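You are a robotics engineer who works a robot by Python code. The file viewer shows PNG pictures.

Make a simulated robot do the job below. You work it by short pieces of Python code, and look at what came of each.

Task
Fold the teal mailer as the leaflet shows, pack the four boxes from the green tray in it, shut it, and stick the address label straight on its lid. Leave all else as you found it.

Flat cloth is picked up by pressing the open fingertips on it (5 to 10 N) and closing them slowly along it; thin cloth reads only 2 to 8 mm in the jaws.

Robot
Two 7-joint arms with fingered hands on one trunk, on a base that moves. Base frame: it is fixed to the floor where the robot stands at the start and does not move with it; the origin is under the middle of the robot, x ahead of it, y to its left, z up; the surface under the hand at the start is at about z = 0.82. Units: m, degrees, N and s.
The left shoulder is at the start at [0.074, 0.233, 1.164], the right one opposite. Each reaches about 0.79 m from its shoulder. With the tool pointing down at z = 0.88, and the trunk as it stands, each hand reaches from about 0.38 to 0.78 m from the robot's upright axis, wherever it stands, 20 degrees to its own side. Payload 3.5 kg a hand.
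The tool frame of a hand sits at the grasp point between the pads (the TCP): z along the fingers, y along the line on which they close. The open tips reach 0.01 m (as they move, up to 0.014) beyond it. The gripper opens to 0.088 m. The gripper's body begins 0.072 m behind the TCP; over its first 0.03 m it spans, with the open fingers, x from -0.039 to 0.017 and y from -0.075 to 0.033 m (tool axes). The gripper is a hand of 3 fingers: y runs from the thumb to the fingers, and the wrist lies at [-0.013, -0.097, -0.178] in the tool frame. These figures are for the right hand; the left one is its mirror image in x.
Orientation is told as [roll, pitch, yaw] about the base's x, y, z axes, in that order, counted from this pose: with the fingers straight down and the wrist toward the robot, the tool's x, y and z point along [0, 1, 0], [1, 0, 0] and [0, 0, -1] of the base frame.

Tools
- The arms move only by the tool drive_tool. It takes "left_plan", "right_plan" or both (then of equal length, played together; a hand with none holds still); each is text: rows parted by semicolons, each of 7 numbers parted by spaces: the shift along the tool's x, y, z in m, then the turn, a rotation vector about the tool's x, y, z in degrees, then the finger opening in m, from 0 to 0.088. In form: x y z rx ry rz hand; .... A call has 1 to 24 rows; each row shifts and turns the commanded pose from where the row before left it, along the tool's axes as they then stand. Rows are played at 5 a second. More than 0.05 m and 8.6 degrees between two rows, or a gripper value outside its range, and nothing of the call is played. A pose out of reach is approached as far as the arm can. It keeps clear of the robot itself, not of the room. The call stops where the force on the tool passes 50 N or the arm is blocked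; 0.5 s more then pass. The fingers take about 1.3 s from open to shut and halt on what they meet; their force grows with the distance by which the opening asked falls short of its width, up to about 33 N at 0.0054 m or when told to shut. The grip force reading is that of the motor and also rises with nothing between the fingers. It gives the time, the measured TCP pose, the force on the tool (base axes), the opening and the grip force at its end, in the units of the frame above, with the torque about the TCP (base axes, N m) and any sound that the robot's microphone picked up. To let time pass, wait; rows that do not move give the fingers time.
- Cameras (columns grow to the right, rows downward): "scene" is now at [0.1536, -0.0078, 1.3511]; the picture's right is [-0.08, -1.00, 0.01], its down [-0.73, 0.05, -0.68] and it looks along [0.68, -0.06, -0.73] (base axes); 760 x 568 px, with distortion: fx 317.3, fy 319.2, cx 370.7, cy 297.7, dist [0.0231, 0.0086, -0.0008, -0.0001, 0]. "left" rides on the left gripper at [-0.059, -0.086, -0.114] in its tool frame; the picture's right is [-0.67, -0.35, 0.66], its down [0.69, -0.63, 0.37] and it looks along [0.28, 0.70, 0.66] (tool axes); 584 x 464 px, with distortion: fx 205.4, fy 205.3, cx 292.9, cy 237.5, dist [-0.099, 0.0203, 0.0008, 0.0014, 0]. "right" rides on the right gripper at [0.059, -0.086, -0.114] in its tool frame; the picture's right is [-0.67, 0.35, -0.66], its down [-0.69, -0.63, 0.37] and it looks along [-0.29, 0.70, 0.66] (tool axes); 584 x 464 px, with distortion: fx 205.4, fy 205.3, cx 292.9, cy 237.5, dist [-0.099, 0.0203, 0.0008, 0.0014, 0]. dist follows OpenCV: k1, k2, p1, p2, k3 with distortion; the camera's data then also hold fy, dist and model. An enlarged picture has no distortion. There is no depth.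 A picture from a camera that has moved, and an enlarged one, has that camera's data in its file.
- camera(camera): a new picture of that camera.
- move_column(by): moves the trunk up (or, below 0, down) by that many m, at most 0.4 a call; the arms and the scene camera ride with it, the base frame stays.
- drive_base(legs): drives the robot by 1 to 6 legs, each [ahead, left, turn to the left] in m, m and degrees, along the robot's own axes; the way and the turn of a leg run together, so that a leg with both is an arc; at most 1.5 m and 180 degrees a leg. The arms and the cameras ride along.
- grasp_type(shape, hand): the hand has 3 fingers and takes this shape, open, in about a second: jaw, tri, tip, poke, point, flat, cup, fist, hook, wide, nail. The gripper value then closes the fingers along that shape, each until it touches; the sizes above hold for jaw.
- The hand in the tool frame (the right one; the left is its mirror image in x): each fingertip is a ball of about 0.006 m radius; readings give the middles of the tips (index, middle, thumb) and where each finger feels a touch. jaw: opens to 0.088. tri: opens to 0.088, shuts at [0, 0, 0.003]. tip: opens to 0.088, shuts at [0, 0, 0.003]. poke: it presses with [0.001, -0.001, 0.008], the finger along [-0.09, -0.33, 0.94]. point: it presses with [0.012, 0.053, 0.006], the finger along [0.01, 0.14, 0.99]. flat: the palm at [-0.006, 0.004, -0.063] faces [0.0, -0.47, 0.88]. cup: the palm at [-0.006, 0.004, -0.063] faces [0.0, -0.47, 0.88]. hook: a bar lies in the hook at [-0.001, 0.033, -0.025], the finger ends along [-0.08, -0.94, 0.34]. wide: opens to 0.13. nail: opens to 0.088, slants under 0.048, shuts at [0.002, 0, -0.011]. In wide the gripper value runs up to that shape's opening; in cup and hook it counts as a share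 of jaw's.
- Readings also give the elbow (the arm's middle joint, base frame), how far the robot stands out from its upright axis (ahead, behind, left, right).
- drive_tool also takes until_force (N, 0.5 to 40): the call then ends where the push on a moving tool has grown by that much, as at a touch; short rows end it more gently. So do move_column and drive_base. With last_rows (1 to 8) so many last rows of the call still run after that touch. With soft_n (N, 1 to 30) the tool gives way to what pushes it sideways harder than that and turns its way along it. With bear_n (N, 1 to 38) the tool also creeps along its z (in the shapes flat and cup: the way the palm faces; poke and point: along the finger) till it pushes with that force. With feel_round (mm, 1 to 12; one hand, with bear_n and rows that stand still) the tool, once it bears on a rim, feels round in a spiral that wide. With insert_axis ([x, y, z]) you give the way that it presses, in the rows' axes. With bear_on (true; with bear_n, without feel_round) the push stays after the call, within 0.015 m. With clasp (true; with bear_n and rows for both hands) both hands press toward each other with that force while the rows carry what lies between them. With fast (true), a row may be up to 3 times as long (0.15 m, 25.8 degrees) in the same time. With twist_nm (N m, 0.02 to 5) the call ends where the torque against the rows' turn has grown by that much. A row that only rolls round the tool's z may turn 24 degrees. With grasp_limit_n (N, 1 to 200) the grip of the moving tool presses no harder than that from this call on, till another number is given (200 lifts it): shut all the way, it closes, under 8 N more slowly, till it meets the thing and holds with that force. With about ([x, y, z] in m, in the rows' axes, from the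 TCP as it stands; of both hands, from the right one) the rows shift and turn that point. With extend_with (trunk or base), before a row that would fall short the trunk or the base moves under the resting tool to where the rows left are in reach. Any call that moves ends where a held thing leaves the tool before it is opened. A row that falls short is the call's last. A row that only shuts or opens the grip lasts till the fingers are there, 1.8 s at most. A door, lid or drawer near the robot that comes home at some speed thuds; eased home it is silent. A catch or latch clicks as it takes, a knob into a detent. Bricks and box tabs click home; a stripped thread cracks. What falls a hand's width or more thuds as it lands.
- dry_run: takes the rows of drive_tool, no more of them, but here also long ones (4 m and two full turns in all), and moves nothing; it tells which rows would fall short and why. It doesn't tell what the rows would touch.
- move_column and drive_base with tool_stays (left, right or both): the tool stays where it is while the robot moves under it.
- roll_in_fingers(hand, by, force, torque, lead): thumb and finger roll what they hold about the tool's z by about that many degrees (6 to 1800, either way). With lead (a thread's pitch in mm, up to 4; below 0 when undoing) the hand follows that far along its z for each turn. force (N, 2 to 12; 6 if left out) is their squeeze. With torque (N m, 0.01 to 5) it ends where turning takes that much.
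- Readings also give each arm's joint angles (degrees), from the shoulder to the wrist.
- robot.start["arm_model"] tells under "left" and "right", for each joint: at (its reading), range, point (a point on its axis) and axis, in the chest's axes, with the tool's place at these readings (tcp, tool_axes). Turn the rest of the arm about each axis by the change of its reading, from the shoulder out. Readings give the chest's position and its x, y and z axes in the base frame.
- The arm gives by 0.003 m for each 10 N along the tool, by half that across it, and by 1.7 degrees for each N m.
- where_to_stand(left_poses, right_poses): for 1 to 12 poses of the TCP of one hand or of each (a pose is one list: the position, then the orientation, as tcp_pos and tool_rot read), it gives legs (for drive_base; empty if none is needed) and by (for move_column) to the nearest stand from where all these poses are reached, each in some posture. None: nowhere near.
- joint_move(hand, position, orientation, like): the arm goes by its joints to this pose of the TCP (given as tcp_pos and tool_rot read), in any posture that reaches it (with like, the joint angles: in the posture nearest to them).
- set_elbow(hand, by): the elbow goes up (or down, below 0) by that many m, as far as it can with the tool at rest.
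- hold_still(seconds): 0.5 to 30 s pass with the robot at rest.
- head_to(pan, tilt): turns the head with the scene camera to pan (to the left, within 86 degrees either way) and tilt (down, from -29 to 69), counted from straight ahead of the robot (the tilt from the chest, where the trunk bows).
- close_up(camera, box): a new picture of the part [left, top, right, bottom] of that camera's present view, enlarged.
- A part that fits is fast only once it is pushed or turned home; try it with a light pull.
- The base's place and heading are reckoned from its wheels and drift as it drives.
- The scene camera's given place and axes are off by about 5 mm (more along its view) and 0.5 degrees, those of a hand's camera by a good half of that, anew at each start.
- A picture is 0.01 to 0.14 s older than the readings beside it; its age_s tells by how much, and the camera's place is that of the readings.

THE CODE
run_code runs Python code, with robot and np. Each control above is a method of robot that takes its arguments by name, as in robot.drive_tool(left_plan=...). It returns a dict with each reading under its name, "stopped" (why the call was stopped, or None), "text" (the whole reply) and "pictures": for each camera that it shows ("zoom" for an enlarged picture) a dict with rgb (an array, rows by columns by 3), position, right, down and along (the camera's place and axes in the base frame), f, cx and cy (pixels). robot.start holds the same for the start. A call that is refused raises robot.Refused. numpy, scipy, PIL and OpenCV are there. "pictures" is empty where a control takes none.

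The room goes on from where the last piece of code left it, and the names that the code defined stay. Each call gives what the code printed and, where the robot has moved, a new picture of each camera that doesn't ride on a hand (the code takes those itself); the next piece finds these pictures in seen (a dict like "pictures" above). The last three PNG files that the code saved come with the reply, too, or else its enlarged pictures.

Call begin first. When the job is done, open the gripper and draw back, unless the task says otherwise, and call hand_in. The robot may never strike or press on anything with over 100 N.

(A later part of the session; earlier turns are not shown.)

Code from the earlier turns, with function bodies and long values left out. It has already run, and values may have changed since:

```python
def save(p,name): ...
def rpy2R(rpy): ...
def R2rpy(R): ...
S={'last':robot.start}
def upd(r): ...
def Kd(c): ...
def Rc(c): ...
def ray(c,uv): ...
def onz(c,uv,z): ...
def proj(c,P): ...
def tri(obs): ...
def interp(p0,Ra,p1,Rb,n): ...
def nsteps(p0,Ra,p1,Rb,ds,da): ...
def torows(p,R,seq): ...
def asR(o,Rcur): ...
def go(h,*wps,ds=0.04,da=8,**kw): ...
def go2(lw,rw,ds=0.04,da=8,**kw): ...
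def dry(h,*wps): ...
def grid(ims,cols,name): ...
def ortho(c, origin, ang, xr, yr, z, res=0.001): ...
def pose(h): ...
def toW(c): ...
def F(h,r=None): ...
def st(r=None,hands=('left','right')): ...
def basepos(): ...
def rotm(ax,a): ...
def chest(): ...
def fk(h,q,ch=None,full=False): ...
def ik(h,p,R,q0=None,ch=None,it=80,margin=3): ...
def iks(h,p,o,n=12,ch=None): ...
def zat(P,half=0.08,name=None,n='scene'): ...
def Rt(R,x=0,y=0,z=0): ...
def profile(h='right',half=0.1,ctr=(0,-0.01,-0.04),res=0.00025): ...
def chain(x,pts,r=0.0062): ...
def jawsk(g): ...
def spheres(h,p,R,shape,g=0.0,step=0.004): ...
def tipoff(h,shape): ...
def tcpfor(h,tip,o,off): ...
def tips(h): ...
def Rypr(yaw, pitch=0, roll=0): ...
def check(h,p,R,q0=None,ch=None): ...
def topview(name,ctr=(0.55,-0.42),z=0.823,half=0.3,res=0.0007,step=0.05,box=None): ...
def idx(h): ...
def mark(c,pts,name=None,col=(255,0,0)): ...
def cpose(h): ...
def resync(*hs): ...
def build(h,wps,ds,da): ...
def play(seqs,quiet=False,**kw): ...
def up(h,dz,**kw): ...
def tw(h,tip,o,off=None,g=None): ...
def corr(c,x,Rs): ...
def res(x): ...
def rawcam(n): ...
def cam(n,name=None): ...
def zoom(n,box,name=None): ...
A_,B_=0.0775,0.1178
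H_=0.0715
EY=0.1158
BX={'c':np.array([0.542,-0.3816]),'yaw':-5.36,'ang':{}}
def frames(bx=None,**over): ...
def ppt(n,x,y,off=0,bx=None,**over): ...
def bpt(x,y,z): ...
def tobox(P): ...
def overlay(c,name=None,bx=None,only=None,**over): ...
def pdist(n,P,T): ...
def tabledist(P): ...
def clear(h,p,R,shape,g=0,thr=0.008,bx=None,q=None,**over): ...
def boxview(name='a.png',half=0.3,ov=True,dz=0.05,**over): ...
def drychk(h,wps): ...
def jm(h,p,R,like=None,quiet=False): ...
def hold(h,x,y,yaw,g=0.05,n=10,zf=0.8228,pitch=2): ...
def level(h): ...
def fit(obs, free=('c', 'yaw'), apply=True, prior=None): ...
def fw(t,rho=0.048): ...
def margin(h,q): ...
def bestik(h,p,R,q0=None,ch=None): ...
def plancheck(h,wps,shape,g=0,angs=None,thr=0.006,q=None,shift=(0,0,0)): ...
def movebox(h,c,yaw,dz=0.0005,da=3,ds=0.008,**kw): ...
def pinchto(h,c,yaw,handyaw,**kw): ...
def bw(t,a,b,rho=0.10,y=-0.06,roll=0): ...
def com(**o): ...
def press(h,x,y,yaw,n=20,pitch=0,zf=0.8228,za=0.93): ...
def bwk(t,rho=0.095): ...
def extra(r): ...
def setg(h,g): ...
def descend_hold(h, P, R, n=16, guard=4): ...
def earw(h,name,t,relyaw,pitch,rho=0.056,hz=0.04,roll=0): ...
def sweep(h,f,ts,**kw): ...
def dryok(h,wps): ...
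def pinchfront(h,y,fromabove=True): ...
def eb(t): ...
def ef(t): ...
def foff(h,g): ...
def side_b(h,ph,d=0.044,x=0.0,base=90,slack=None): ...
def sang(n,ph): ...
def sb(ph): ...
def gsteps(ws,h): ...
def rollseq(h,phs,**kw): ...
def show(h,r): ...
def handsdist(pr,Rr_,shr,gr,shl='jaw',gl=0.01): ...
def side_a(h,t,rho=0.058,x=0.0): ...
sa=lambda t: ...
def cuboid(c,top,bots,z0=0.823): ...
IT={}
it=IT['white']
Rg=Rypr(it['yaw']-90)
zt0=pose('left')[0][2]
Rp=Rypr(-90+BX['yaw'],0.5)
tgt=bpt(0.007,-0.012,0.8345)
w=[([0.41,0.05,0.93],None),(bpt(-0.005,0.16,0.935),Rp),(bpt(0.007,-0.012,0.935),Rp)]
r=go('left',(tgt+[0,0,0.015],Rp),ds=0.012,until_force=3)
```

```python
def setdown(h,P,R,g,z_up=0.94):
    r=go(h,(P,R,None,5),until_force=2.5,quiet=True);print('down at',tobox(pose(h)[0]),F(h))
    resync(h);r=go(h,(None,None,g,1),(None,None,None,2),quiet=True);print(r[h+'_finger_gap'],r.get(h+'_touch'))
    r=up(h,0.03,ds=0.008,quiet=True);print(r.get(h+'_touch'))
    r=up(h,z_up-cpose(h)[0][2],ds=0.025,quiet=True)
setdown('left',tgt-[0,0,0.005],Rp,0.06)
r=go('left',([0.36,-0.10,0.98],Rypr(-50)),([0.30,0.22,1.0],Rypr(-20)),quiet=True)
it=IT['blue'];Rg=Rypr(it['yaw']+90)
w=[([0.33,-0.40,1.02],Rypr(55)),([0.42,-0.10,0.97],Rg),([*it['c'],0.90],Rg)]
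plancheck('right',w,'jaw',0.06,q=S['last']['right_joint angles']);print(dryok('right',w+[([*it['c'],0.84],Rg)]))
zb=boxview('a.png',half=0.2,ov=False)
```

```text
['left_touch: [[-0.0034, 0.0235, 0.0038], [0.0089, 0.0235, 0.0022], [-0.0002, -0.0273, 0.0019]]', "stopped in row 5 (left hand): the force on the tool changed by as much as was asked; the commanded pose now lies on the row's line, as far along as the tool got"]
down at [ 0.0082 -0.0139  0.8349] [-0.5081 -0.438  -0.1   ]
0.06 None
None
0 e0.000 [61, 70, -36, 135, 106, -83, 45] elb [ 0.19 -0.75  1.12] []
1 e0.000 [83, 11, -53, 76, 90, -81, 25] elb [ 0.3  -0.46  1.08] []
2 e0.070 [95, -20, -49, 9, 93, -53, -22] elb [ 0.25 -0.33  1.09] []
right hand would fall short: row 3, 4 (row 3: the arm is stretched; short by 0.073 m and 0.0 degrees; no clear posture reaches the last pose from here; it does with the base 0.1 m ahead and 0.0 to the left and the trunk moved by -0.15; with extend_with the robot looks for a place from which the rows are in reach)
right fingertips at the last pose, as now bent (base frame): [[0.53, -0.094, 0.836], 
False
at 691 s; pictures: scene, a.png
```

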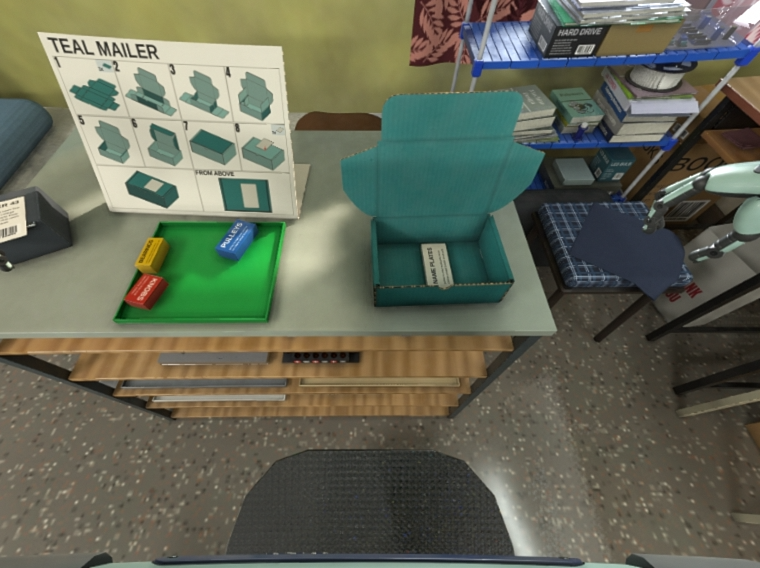

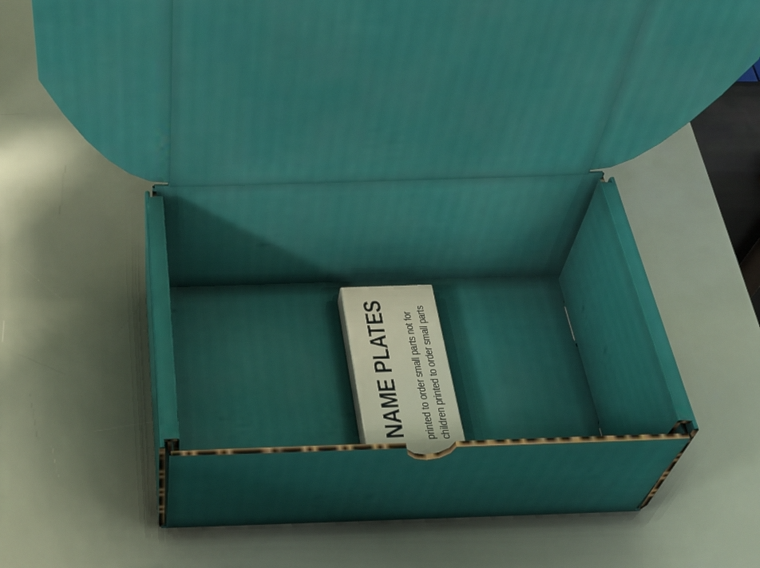

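```python
fit([(zb,'front',-A_-H_,-EY,(690,435),-0.001),(zb,'front',-A_-H_,EY,(171,454),-0.001),(zb,'back',A_+H_,-EY,(604,171)),(zb,'back',A_+H_,EY,(154,184)),(zb,'floor',A_,-0.111,(560,275),0.001),(zb,'floor',-0.0795,-EY,(639,508),-0.001),(zb,'floor',-0.0795,EY,(168,526),-0.001)],('c','yaw','front','back'))
print('white far corners',tobox(onz(zb,(341,288),0.8345)),tobox(onz(zb,(431,285),0.8345)))
it=IT['red'];Rg=Rypr(it['yaw'],0.5)
r=go('left',([*it['c'],0.90],Rg,0.076),quiet=True);setg('left',0.076)
r=go('left',([*it['c'],0.862],Rg),ds=0.015,until_force=3);print(tips('left'))
zat([*it['c'],0.84],0.08,'a.png');cam('left','b.png');
```

```text
fit [ 0.4602 -0.3922] 2.5 {'front': np.float64(86.4), 'back': np.float64(86.3), 'lid': 0, 'earBR': np.float64(90.5), 'earFR': 89, 'earBL': 89, 'earFL': 88, 'outL': 90, 'spL': 90.0, 'inL': 90.0, 'outR': 90, 'spR': 90.0, 'inR': 90.0} res [ 1.   0.2  0.1 -0.5  0.5 -0.2  0.8 -0.  -0.8 -2.7 -2.   2.1  0.4  1. ]
white far corners [0.0593 0.0156 0.8345] [ 0.0594 -0.0336  0.8345]
left p [0.3997 0.155  0.8628] rot [ -0.2  -0.4 -14.4] F [ 0.1 -0.1 -0.1] gap 0.0754 gf 0.0 q [74, 99, -99, 108, 80, -19, 29]
[[0.4407 0.1386 0.8594]
 [0.4441 0.1529 0.8595]
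 [0.3565 0.1661 0.8601]]
at 696 s; pictures: scene, a.png, b.png
```

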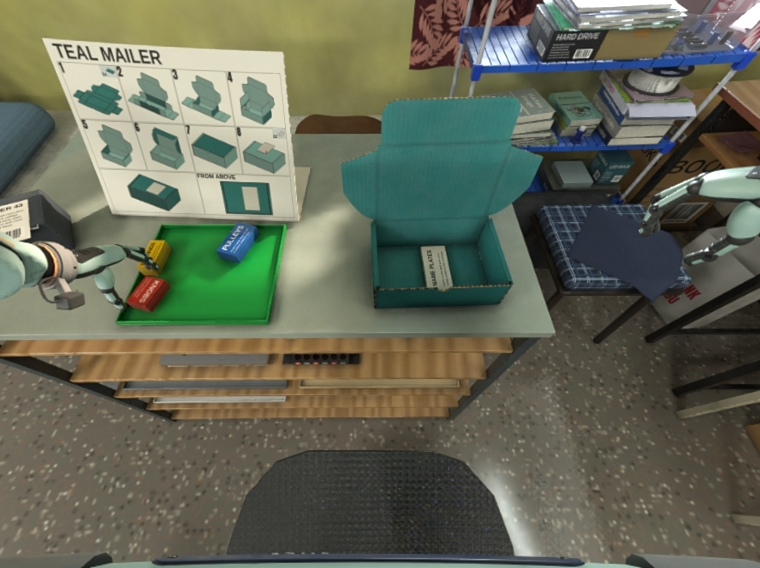

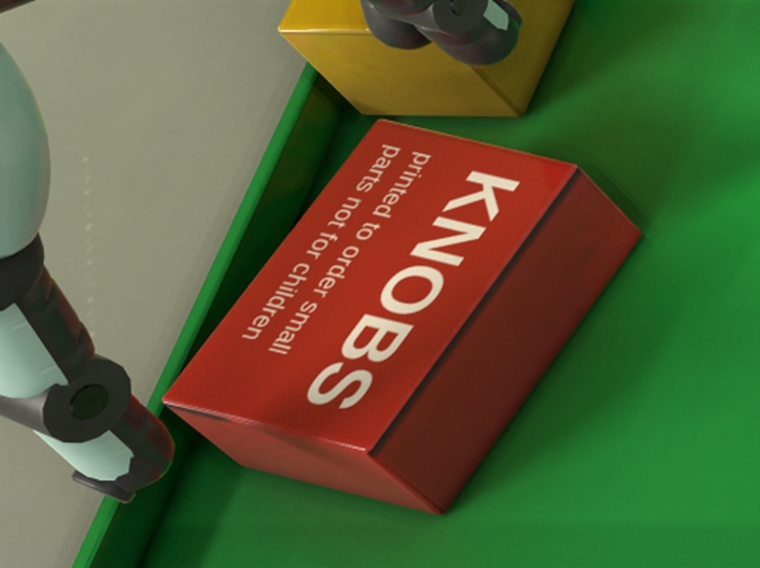

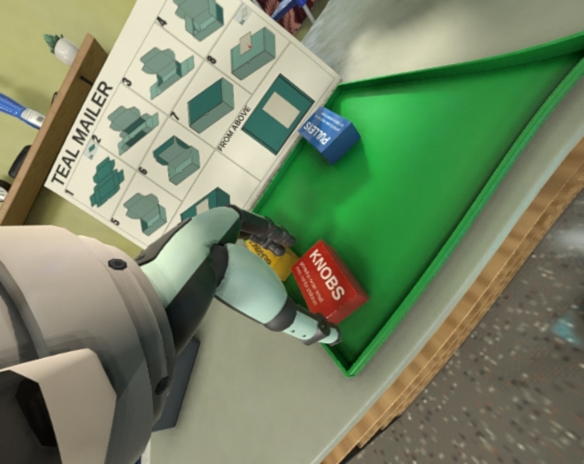

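```python
P=np.r_[it['c']+[-0.0005,-0.002],0.862]
r=go('left',(P,Rg,0.072),(None,None,None,2),quiet=True)
r=go('left',(P-[0,0,0.024],Rg,None,6),until_force=2);print(tips('left'))
assert r['ok']
r=go('left',(None,None,0.0,1),(None,None,None,3),grasp_limit_n=10);print(tips('left'))
r=up('left',0.035,ds=0.007)
zat(pose('left')[0],0.09,'a.png');
```

```text
["stopped in row 3 (left hand): the force on the tool changed by as much as was asked; the commanded pose now lies on the row's line, as far along as the tool got"]
left p [0.4003 0.1532 0.8558] rot [ -0.2  -0.4 -14.4] F [0.5 0.  0.1] gap 0.0726 gf 0.0 q [73, 98, -98, 108, 77, -18, 31]
[[0.4389 0.1378 0.8524]
 [0.4435 0.1515 0.852 ]
 [0.3593 0.1634 0.8529]]
Traceback (most recent call last):
  File "code102", line 5, in <module>
    assert r['ok']
           ~^^^^^^
AssertionError
at 698 s; pictures: scene
```

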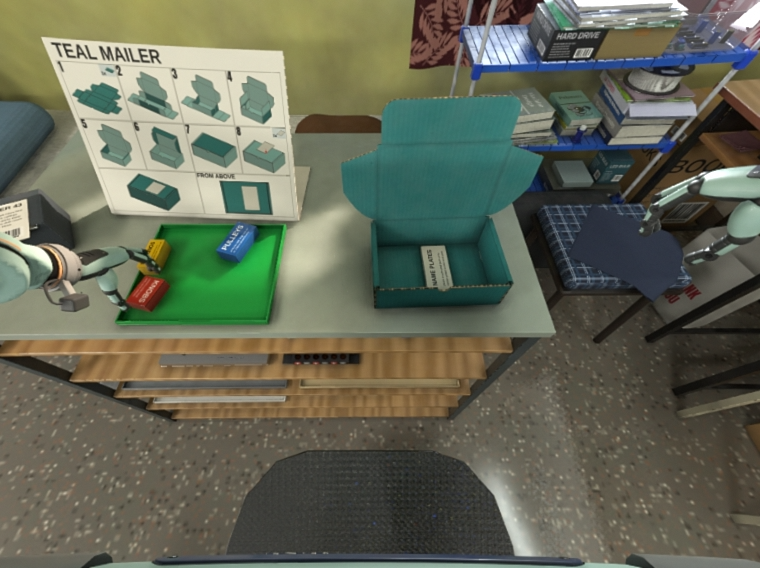

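```python
z=zat([0.44,0.15,0.85],0.05,'a.png');zat([0.44,0.15,0.85],0.05,'b.png','left');zat([0.36,0.165,0.845],0.05,'c.png','left');
```

```text
at 698 s; pictures: a.png, b.png, c.png
```

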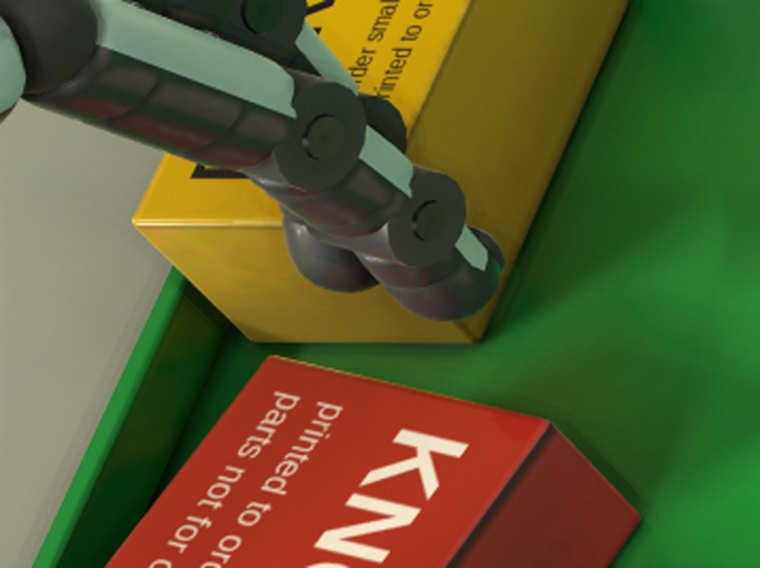

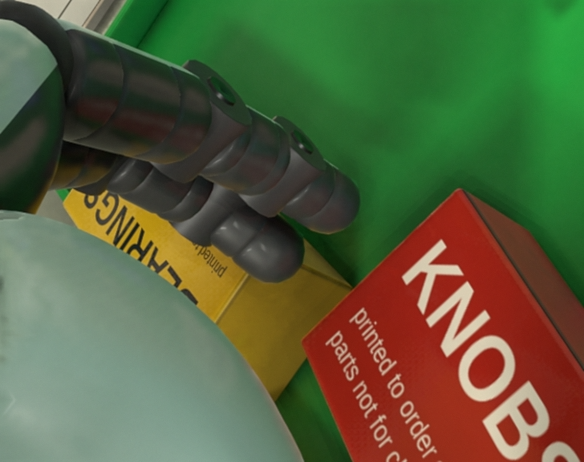

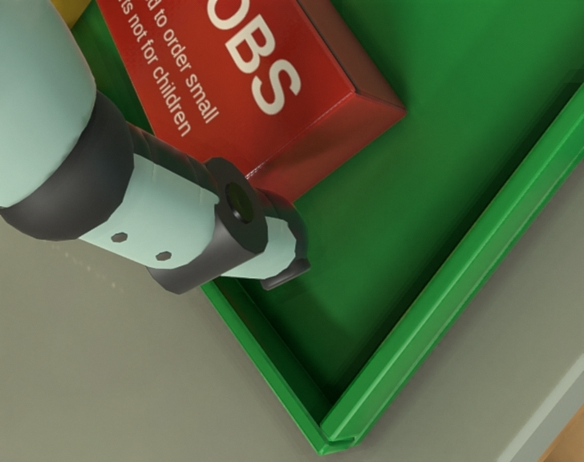

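```python
P=np.r_[it['c']+[-0.004,-0.0045],0.858]
r=go('left',(P,Rg),quiet=True)
r=go('left',(P-[0,0,0.019],Rg,None,5),until_force=3);print(tips('left'))
assert r['ok']
r=go('left',(None,None,0.0,1),(None,None,None,3),grasp_limit_n=10);print(tips('left'))
r=up('left',0.035,ds=0.007)
z=zat(pose('left')[0],0.09,'a.png');
```

```text
left p [0.3966 0.1486 0.8396] rot [  0.4  -0.7 -14.8] F [ 0.5 -0.4  0.2] gap 0.0726 gf 0.2 q [69, 97, -96, 108, 66, -17, 40]
[[0.4351 0.133  0.8364]
 [0.4399 0.1467 0.8361]
 [0.3557 0.1591 0.8365]]
['left_mean force: [0.13, -0.11, 0.11]', 'left_touch: [[-0.0048, 0.0308, 0.0045], [0.0088, 0.0318, 0.0035], [-0.0006, -0.0292, 0.0025]]', 'right_mean force: [-0.09, 0.13, -0.04]']
left p [0.3965 0.1486 0.8398] rot [  0.4  -0.8 -14.9] F [-1.2  1.1 -0.3] gap 0.0556 gf 10.5 q [69, 97, -96, 108, 66, -17, 40]
[[0.4285 0.1351 0.8368]
 [0.4329 0.1486 0.8377]
 [0.3648 0.1578 0.8364]]
['left_touch: [[-0.0049, 0.0308, 0.0035], [0.0091, 0.0296, 0.003], [-0.0008, -0.0289, 0.0025]]']
left p [0.3951 0.1499 0.8734] rot [  0.4  -0.8 -14.9] F [ 0.3 -0.1  0. ] gap 0.0553 gf 10.5 q [74, 101, -97, 111, 78, -21, 32]
at 703 s; pictures: scene, a.png
```

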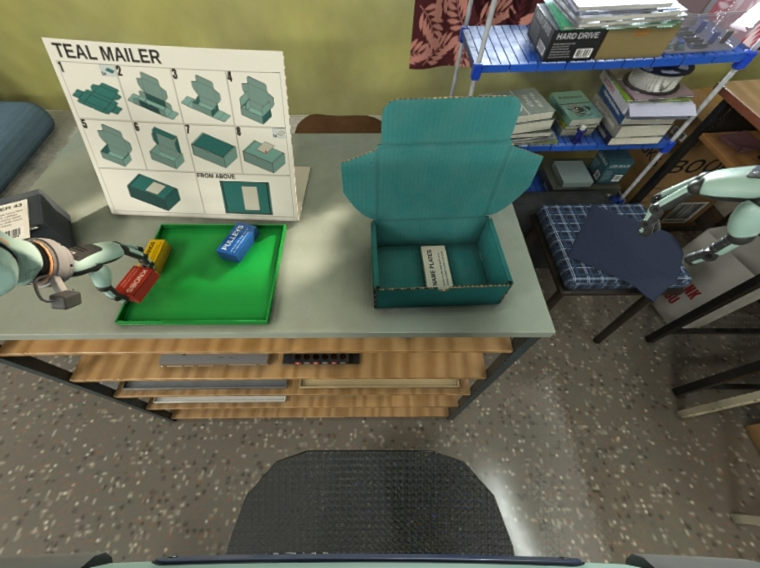

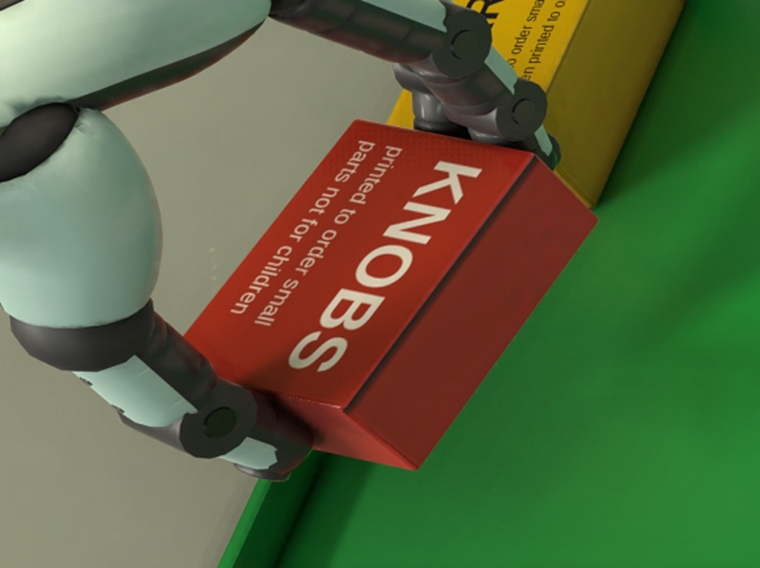

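```python
p,R=pose('left');ztop=0.8445+(0.8734-0.8398)
cs=np.array([onz(z,u,ztop) for u in ((358,120),(537,154),(345,407))]);c_=(cs[0]+cs[2])/2
print('offset in tool',R.T@(c_-p),'yaw',np.degrees(np.arctan2(*(cs[1]-cs[2])[[1,0]])))
Rp=Rypr(BX['yaw'],0.5);off=Rp@(R.T@(c_-p));off[2]=0
tgt=bpt(0.008,0.041,0.8385)-off
w=[([0.40,0.13,0.94],None),(bpt(-0.03,0.17,0.945),Rp),(tgt+[0,0,0.105],Rp)]
assert dryok('left',w+[(tgt,Rp)])
r=go('left',*w,ds=0.025,da=5);assert r['ok']
r=go('left',(tgt+[0,0,0.018],Rp),ds=0.012,until_force=3)
zat(bpt(0,0.04,0.84),0.12,'a.png');zat(bpt(0.0,0.03,0.84),0.07,'b.png','left');
```

```text
offset in tool [ 0.0054  0.003  -0.0046] yaw -13.875020925073876
['left_touch: [[-0.0053, 0.0308, 0.0047], [0.0086, 0.0296, 0.0029], [0.0005, -0.0292, 0.0035]]']
left p [ 0.463 -0.358  0.943] rot [ 0.  -0.6  2.4] F [ 0.1 -0.7 -0.2] gap 0.0552 gf 9.6 q [103, 20, -87, 86, 86, -94, 125]
['left_touch: [[-0.0061, 0.0307, 0.004], [0.0102, 0.03, 0.0032], [0.0001, -0.029, 0.0026]]']
left p [ 0.4631 -0.3567  0.8558] rot [-0.1 -0.7  2.4] F [0.  0.3 0.2] gap 0.0547 gf 9.7 q [94, 15, -92, 81, 74, -87, 126]
at 713 s; pictures: scene, a.png, b.png
```

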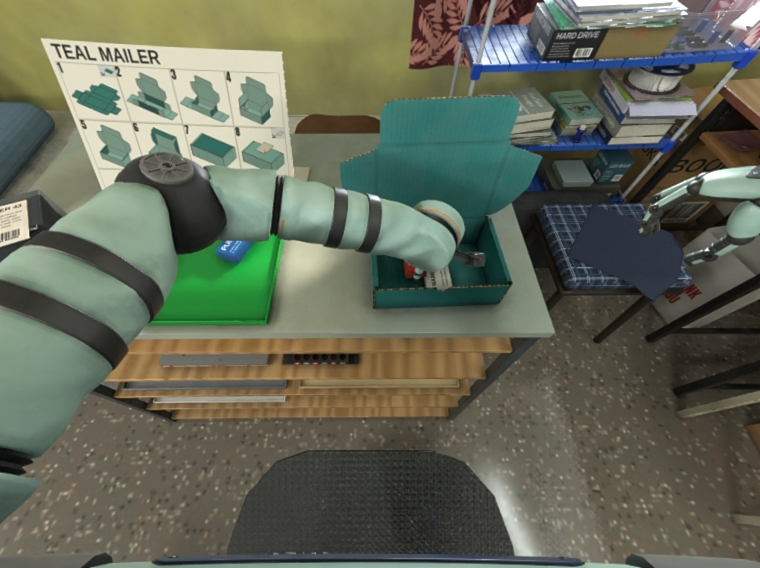

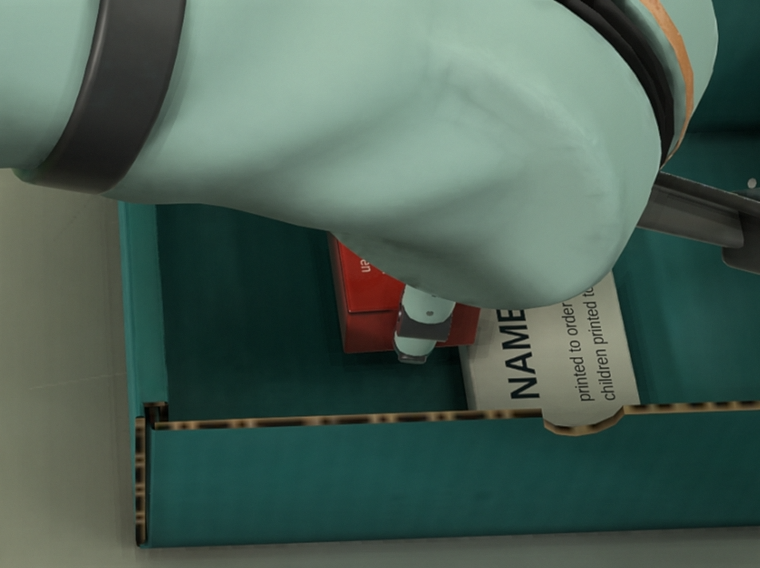

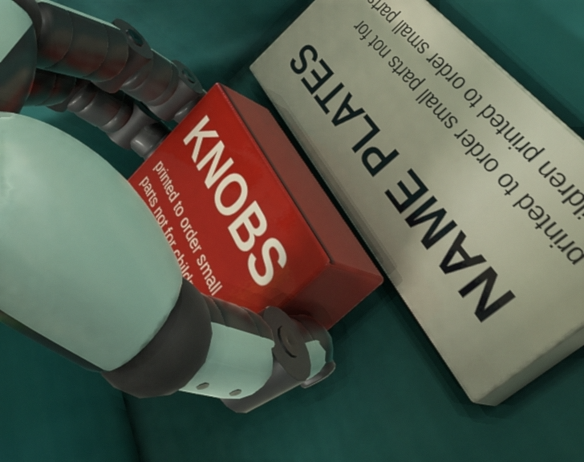

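```python
sh=bpt(0,0.004,0)-bpt(0,0,0);tgt=tgt+sh
r=go('left',(tgt+[0,0,0.018],Rp),quiet=True)
setdown('left',tgt-[0,0,0.005],Rp,0.07)
it=IT['yellow'];Rg=Rypr(it['yaw'],0.5)
P=np.r_[it['c']+[0,-0.004],0.90]
r=go('left',(bpt(-0.06,0.2,0.96),None),(P+[-0.02,0,0.03],Rg,0.086),(P,Rg),quiet=True);setg('left',0.086)
r=go('left',(P-[0,0,0.033],Rg),ds=0.015,until_force=3);print(tips('left'))
zb=boxview('a.png',half=0.16,ov=False)
z=zat([*it['c'],0.85],0.08,'b.png');cam('left','c.png');
```

```text
['left_touch: [[-0.005, 0.0316, 0.0046], [0.0086, 0.0301, 0.003], [-0.0004, -0.0291, 0.0027]]', "stopped in row 5 (left hand): the force on the tool changed by as much as was asked; the commanded pose now lies on the row's line, as far along as the tool got"]
down at [0.0054 0.0396 0.8386] [-0.4602 -0.2196  0.    ]
0.0697 None
None
left p [0.4864 0.1689 0.8694] rot [ 0.2 -0.7 -0.9] F [ 0.3 -0.4 -0.7] gap 0.0867 gf 0.1 q [73, 87, -91, 92, 79, -30, 46]
[[0.5347 0.1629 0.8667]
 [0.5354 0.1773 0.8675]
 [0.4361 0.1697 0.8683]]
at 726 s; pictures: scene, a.png, b.png, c.png
```

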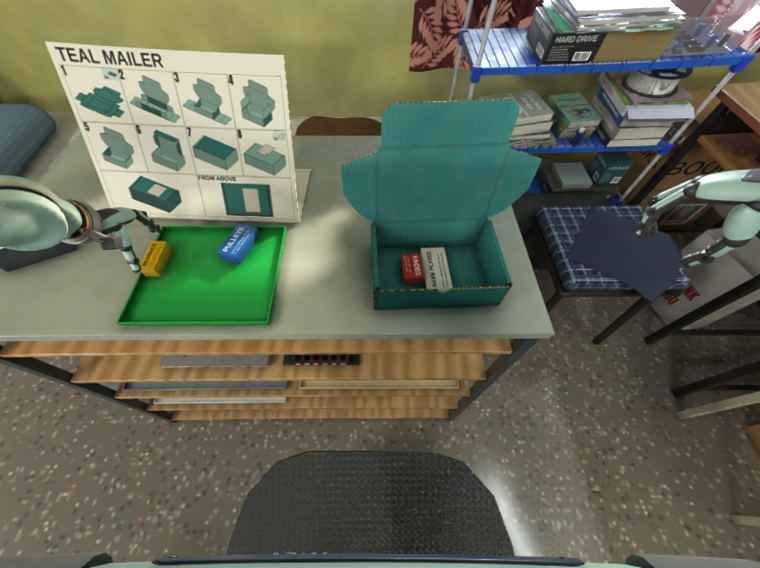

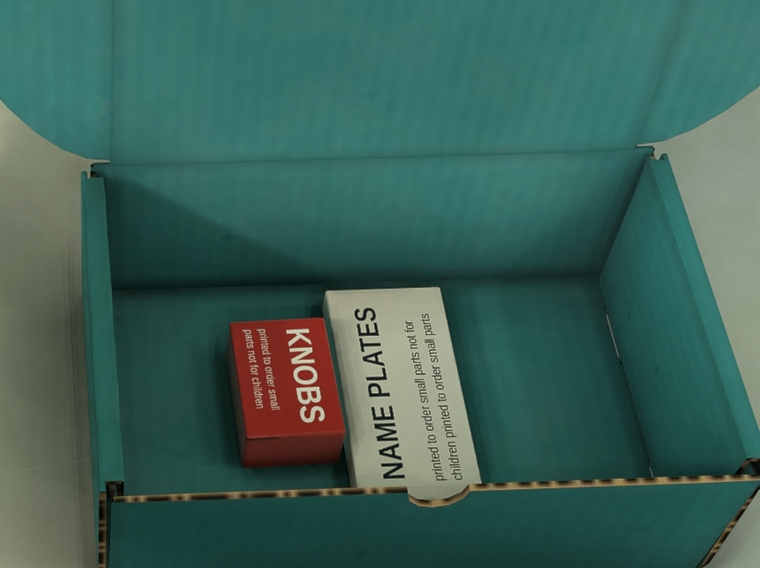

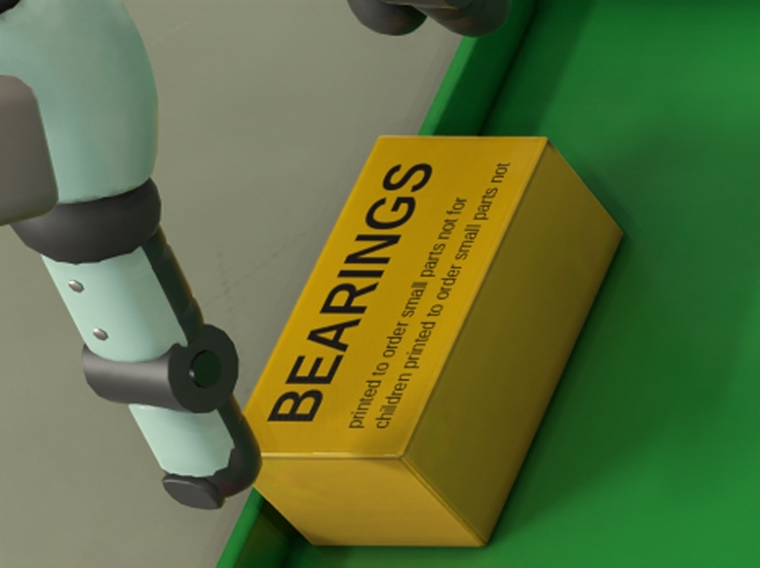

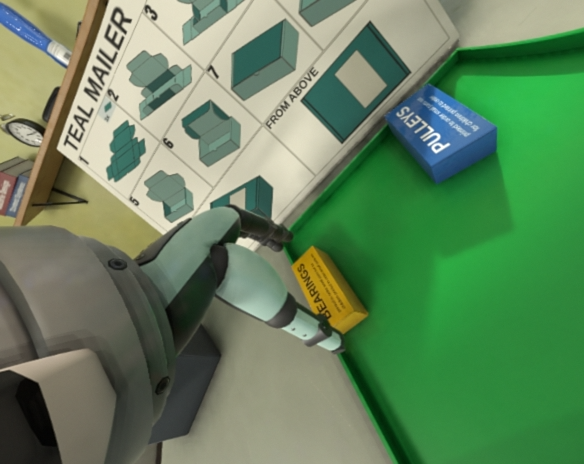

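```python
print('red top',[np.round(tobox(onz(zb,u,0.8435)),4) for u in ((229,322),(323,318),(344,433),(245,438))])
print('yellow',[onz(z,u,0.850) for u in ((379,136),(547,136),(403,457))])
r=go('left',(P-[0,0,0.056],Rg,None,5),until_force=3);print(tips('left'))
assert r['ok']
r=go('left',(None,None,0.0,1),(None,None,None,3),grasp_limit_n=10);print(tips('left'))
z0=pose('left')[0][2]
r=up('left',0.035,ds=0.007)
z=zat(pose('left')[0],0.09,'a.png');
```

```text
red top [array([0.0366, 0.0606, 0.8435]), array([0.0371, 0.0207, 0.8435]), array([-0.0227,  0.0195,  0.8435]), array([-0.0235,  0.0595,  0.8435])]
yellow [array([0.5204, 0.1859, 0.85  ]), array([0.5205, 0.1564, 0.85  ]), array([0.4503, 0.1561, 0.85  ])]
left p [0.4864 0.1689 0.8436] rot [ 0.1 -0.6 -0.5] F [0.3 0.1 0. ] gap 0.0867 gf 0.1 q [70, 84, -90, 90, 74, -28, 49]
[[0.5347 0.1633 0.8408]
 [0.5353 0.1777 0.8416]
 [0.4361 0.1693 0.8426]]
['left_mean force: [-0.35, 0.07, 0.07]', 'left_touch: [[-0.0047, 0.0339, 0.0039], [0.0107, 0.0335, 0.0029], [-0.0002, -0.0355, 0.0016]]', 'right_mean force: [-0.05, 0.01, 0.16]']
left p [0.4863 0.1689 0.8437] rot [ 0.1 -0.6 -0.5] F [-1.5 -0.2  0.7] gap 0.0671 gf 9.9 q [70, 84, -90, 90, 74, -28, 49]
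[[0.5242 0.1644 0.8394]
 [0.5239 0.1776 0.8412]
 [0.4467 0.1691 0.8408]]
['left_touch: [[-0.0048, 0.0338, 0.0038], [0.0089, 0.0343, 0.0033], [0.0003, -0.0359, 0.002]]']
left p [0.486  0.168  0.8789] rot [ 0.1 -0.6 -0.5] F [-0.2 -0.4 -2.2] gap 0.0673 gf 9.9 q [74, 88, -90, 94, 80, -32, 46]
at 730 s; pictures: scene, a.png
```

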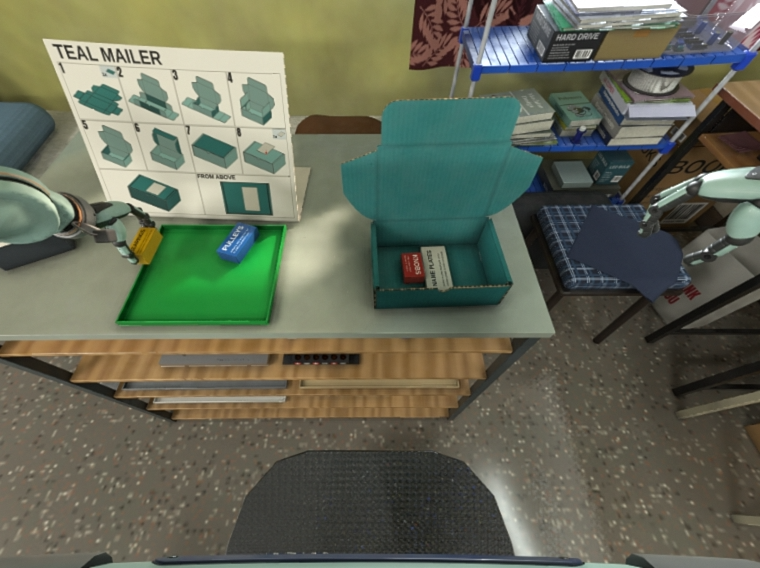

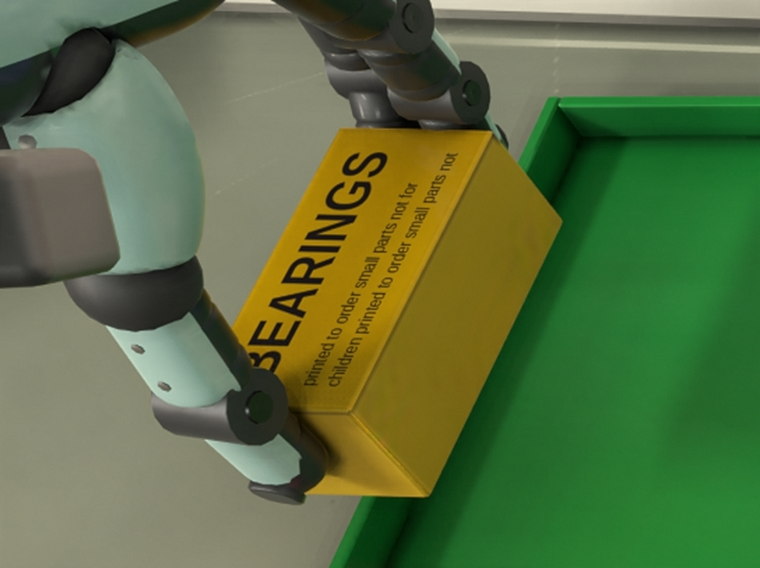

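```python
Rp=Rypr(BX['yaw'],0.5)
tgt=bpt(0.006,0.078,z0-0.0012)
w=[([0.44,0.14,0.95],None),(bpt(-0.04,0.2,0.95),Rp),(tgt+[0,0,0.105],Rp)]
assert dryok('left',w+[(tgt,Rp)])
r=go('left',*w,ds=0.025,da=5);assert r['ok']
r=go('left',(tgt+[0,0,0.026],Rp),ds=0.012,until_force=3)
zat(bpt(0,0.06,0.84),0.1,'a.png');zat(bpt(0.0,0.06,0.845),0.06,'b.png','left');
```

```text
['left_touch: [[-0.0052, 0.034, 0.0032], [0.0083, 0.0341, 0.0032], [-0.0006, -0.0359, 0.0025]]']
left p [ 0.462  -0.3137  0.9471] rot [-0.2 -0.6  2.3] F [ 0.   0.2 -0.7] gap 0.0643 gf 10.2 q [100, 28, -85, 95, 84, -95, 126]
['left_touch: [[-0.0047, 0.0337, 0.0032], [0.0097, 0.0337, 0.0038], [0.0002, -0.0356, 0.0013]]']
left p [ 0.464  -0.3121  0.8678] rot [-0.1 -0.6  2.3] F [ 0.6  0.4 -1.3] gap 0.0643 gf 10.0 q [92, 24, -89, 91, 73, -90, 126]
at 740 s; pictures: scene, a.png, b.png
```

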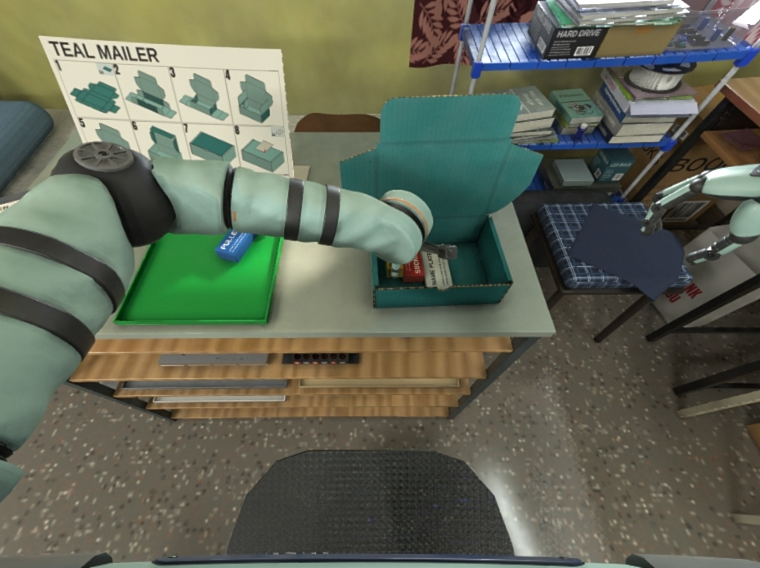

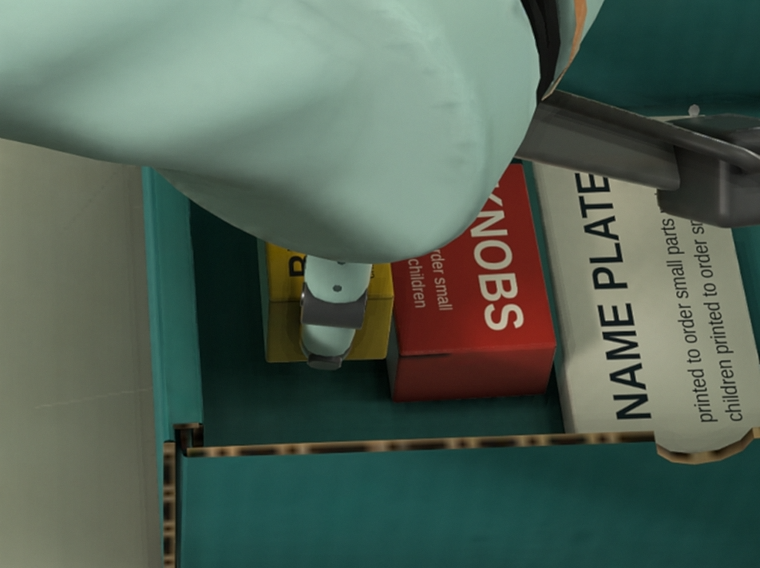

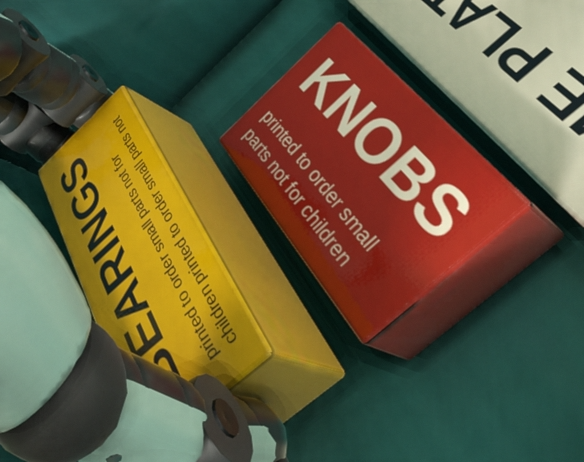

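```python
r=go('left',(tgt+[0,0,0.012],Rp,None,4),until_force=3,quiet=True);assert r['ok']
setdown('left',tgt-[0,0,0.005],Rp,0.08,0.95)
r=go('left',([0.33,-0.15,1.0],Rypr(-20)),([0.27,0.05,1.05],Rypr(-30)),quiet=True)
zb=boxview('a.png',half=0.16,ov=False)
r=upd(robot.drive_base(legs=[[0.0,0.30,0]]));resync();print(basepos(),extra(r))
zt=zoom('scene',[260,200,470,345],'b.png')
```

```text
['left_touch: [[-0.0057, 0.0334, 0.0027], [0.0089, 0.0341, 0.0033], [0.0001, -0.0358, 0.0026]]', "stopped in row 5 (left hand): the force on the tool changed by as much as was asked; the commanded pose now lies on the row's line, as far along as the tool got"]
down at [0.0066 0.0792 0.8421] [-0.1717  0.6786  0.6   ]
0.0794 None
None
['left hand out of reach, approached as far as the arm can: row 7 (row 7: joint 4 at its end (1 is at the shoulder); short by 0.009 m and 0.0 degrees)']
(array([-0.0592,  0.0281,  0.    ]), 0.5) []
at 751 s; pictures: scene, a.png, b.png
```

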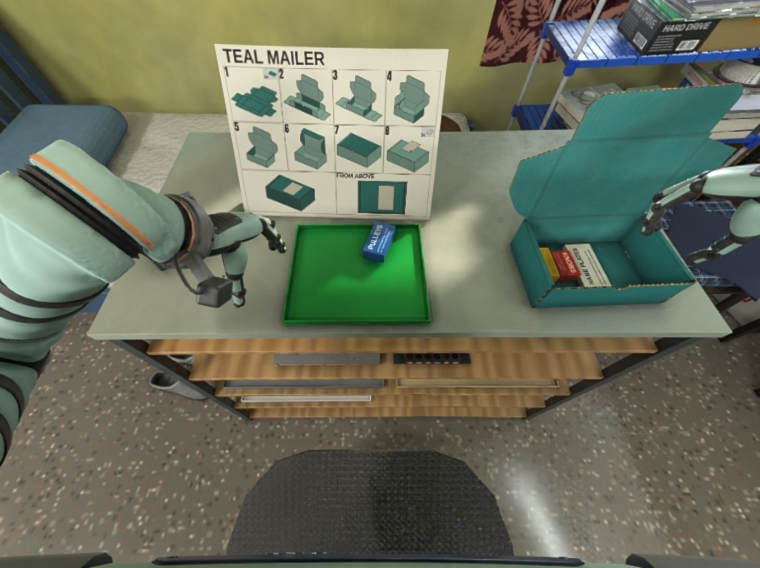

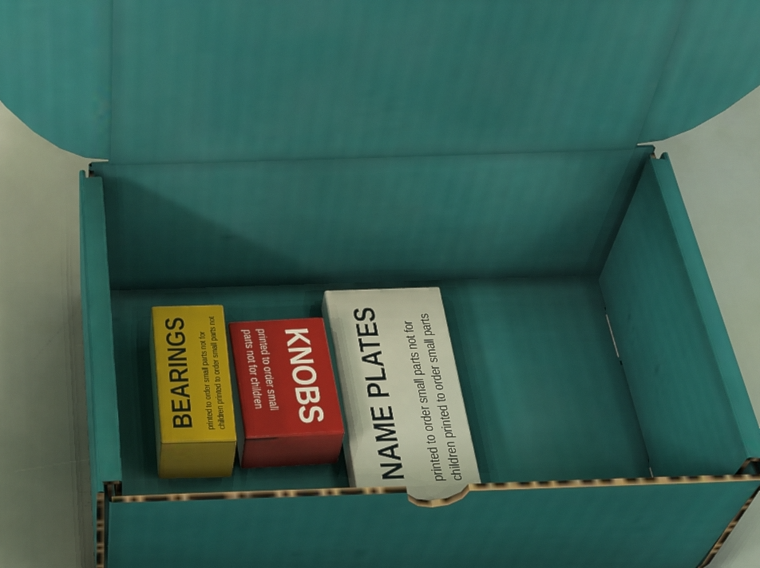

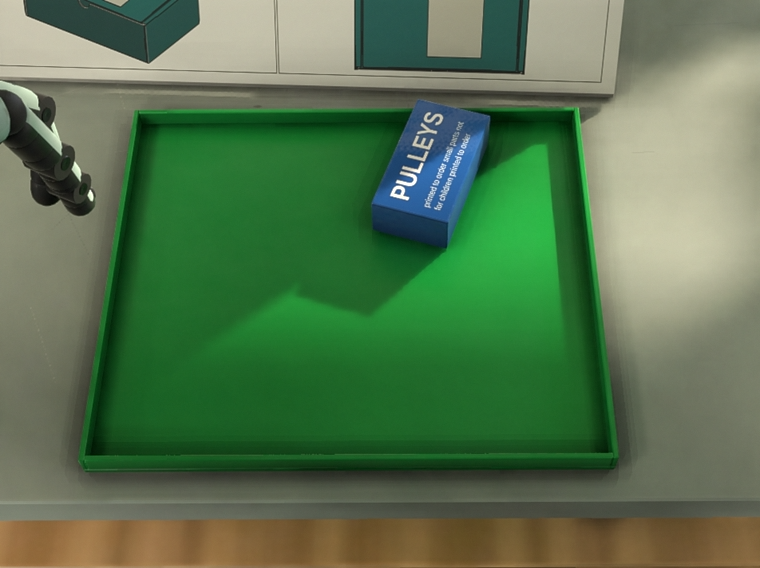

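```python
IT['blue']=it=cuboid(zt,[(418,100),(490,115),(448,221),(372,203)],[(2,(447,247)),(3,(373,228))],z0=0.824)
Rg=Rypr(it['yaw']+90,0.5)
w=[([0.33,-0.2,1.02],Rypr(55)),([0.46,-0.02,0.95],Rg),([*it['c'],0.90],Rg)]
assert dryok('right',w+[([*it['c'],0.843],Rg)])
r=go('right',*w,quiet=True);setg('right',0.064)
r=go('right',([*it['c'],0.865],Rg),ds=0.015,until_force=3);print(tips('right'))
z=zat([*it['c'],0.85],0.08,'a.png');cam('right','b.png');
```

```text
[0.5269 0.0096] yaw -17.8 LWH [0.0844 0.0446 0.0226] res [0, -1, 0, 1, 0, 1, 0, 0, 0, 0, 0, 0]
right p [0.5278 0.011  0.8652] rot [-0.2 -0.2 72.1] F [-0.1 -0.3  0. ] gap 0.0631 gf 0.1 q [67, 26, -45, 67, 97, -76, -12]
[[ 0.5346  0.0483  0.8611]
 [ 0.5479  0.0438  0.8622]
 [ 0.5171 -0.0257  0.8632]]
at 758 s; pictures: scene, a.png, b.png
```

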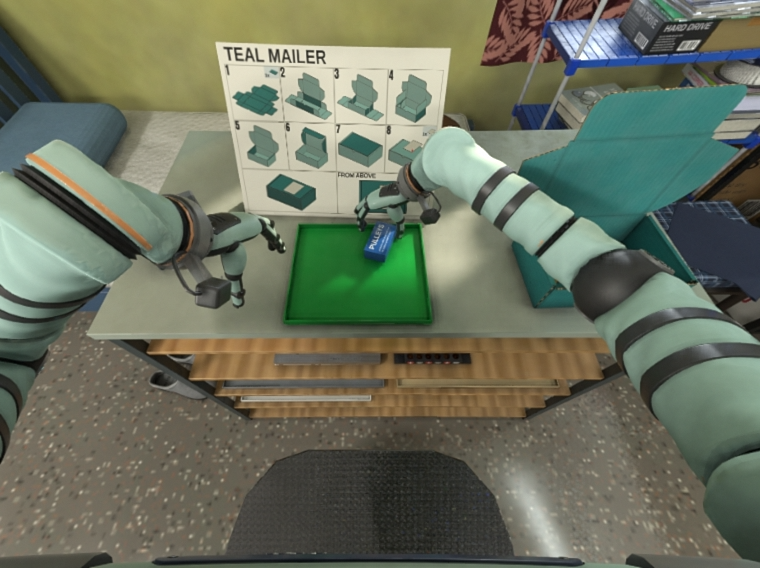

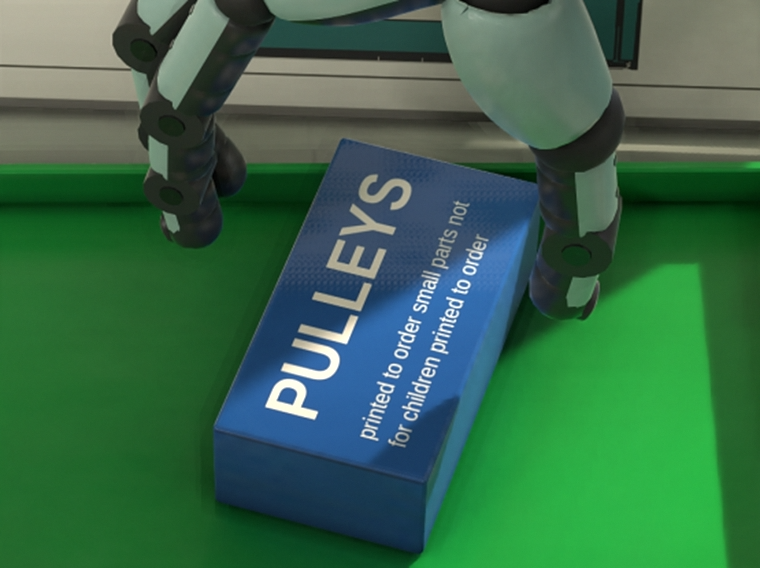

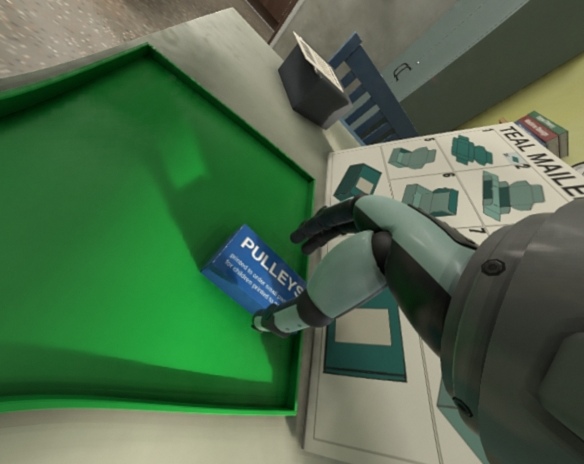

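```python
r=go('right',([*it['c'],0.8445],Rg,None,5),until_force=3,quiet=True);assert r['ok']
r=go('right',(None,None,0.0,1),(None,None,None,3),grasp_limit_n=10);print(tips('right'))
z0=pose('right')[0][2]
r=up('right',0.04,ds=0.007)
z=zat(pose('right')[0],0.09,'a.png')
assert r.get('right_touch') and r['right_finger_gap']>0.035
r=go('right',([0.47,-0.02,0.95],None),([0.36,-0.10,0.98],Rypr(80,0.5)),ds=0.022,da=5)
r=upd(robot.drive_base(legs=[[-0.02,-0.42,0]]));resync();print(basepos(),extra(r))
zb=boxview('b.png',half=0.18,ov=False)
```

```text
['left_mean force: [-0.04, 0.15, 0.02]', 'right_mean force: [-0.03, -0.26, -0.07]', 'right_touch: [[0.005, 0.0221, 0.0033], [-0.0081, 0.0222, 0.004], [0.0002, -0.0223, 0.0026]]']
right p [0.5262 0.0111 0.8445] rot [ 0.  -0.7 72. ] F [ 0.3 -0.3 -0.6] gap 0.0394 gf 10.2 q [65, 25, -45, 65, 96, -73, -14]
[[ 0.5286  0.0365  0.8424]
 [ 0.5429  0.0328  0.8408]
 [ 0.5181 -0.0135  0.8417]]
['right_touch: [[0.0049, 0.0219, 0.0027], [-0.0093, 0.021, 0.0038], [0.0006, -0.0233, 0.0032]]']
right p [0.5267 0.0107 0.884 ] rot [-0.1 -0.6 72.1] F [-0.1  0.4 -0.5] gap 0.0389 gf 10.3 q [68, 27, -44, 68, 99, -77, -10]
['right_touch: [[0.005, 0.0216, 0.0035], [-0.0085, 0.0203, 0.0025], [0.0007, -0.0237, 0.0033]]']
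right p [ 0.3609 -0.1003  0.9798] rot [ 0.3 -0.5 80.2] F [0.9 0.8 0.2] gap 0.0385 gf 10.3 q [56, 61, -35, 119, 118, -85, 7]
(array([-0.0783, -0.3827,  0.    ]), 0.3999999999999986) ['right_touch: [[0.0057, 0.0211, 0.0035], [-0.0089, 0.0208, 0.0029], [-0.0007, -0.024, 0.0028]]']
at 769 s; pictures: scene, a.png, b.png
```

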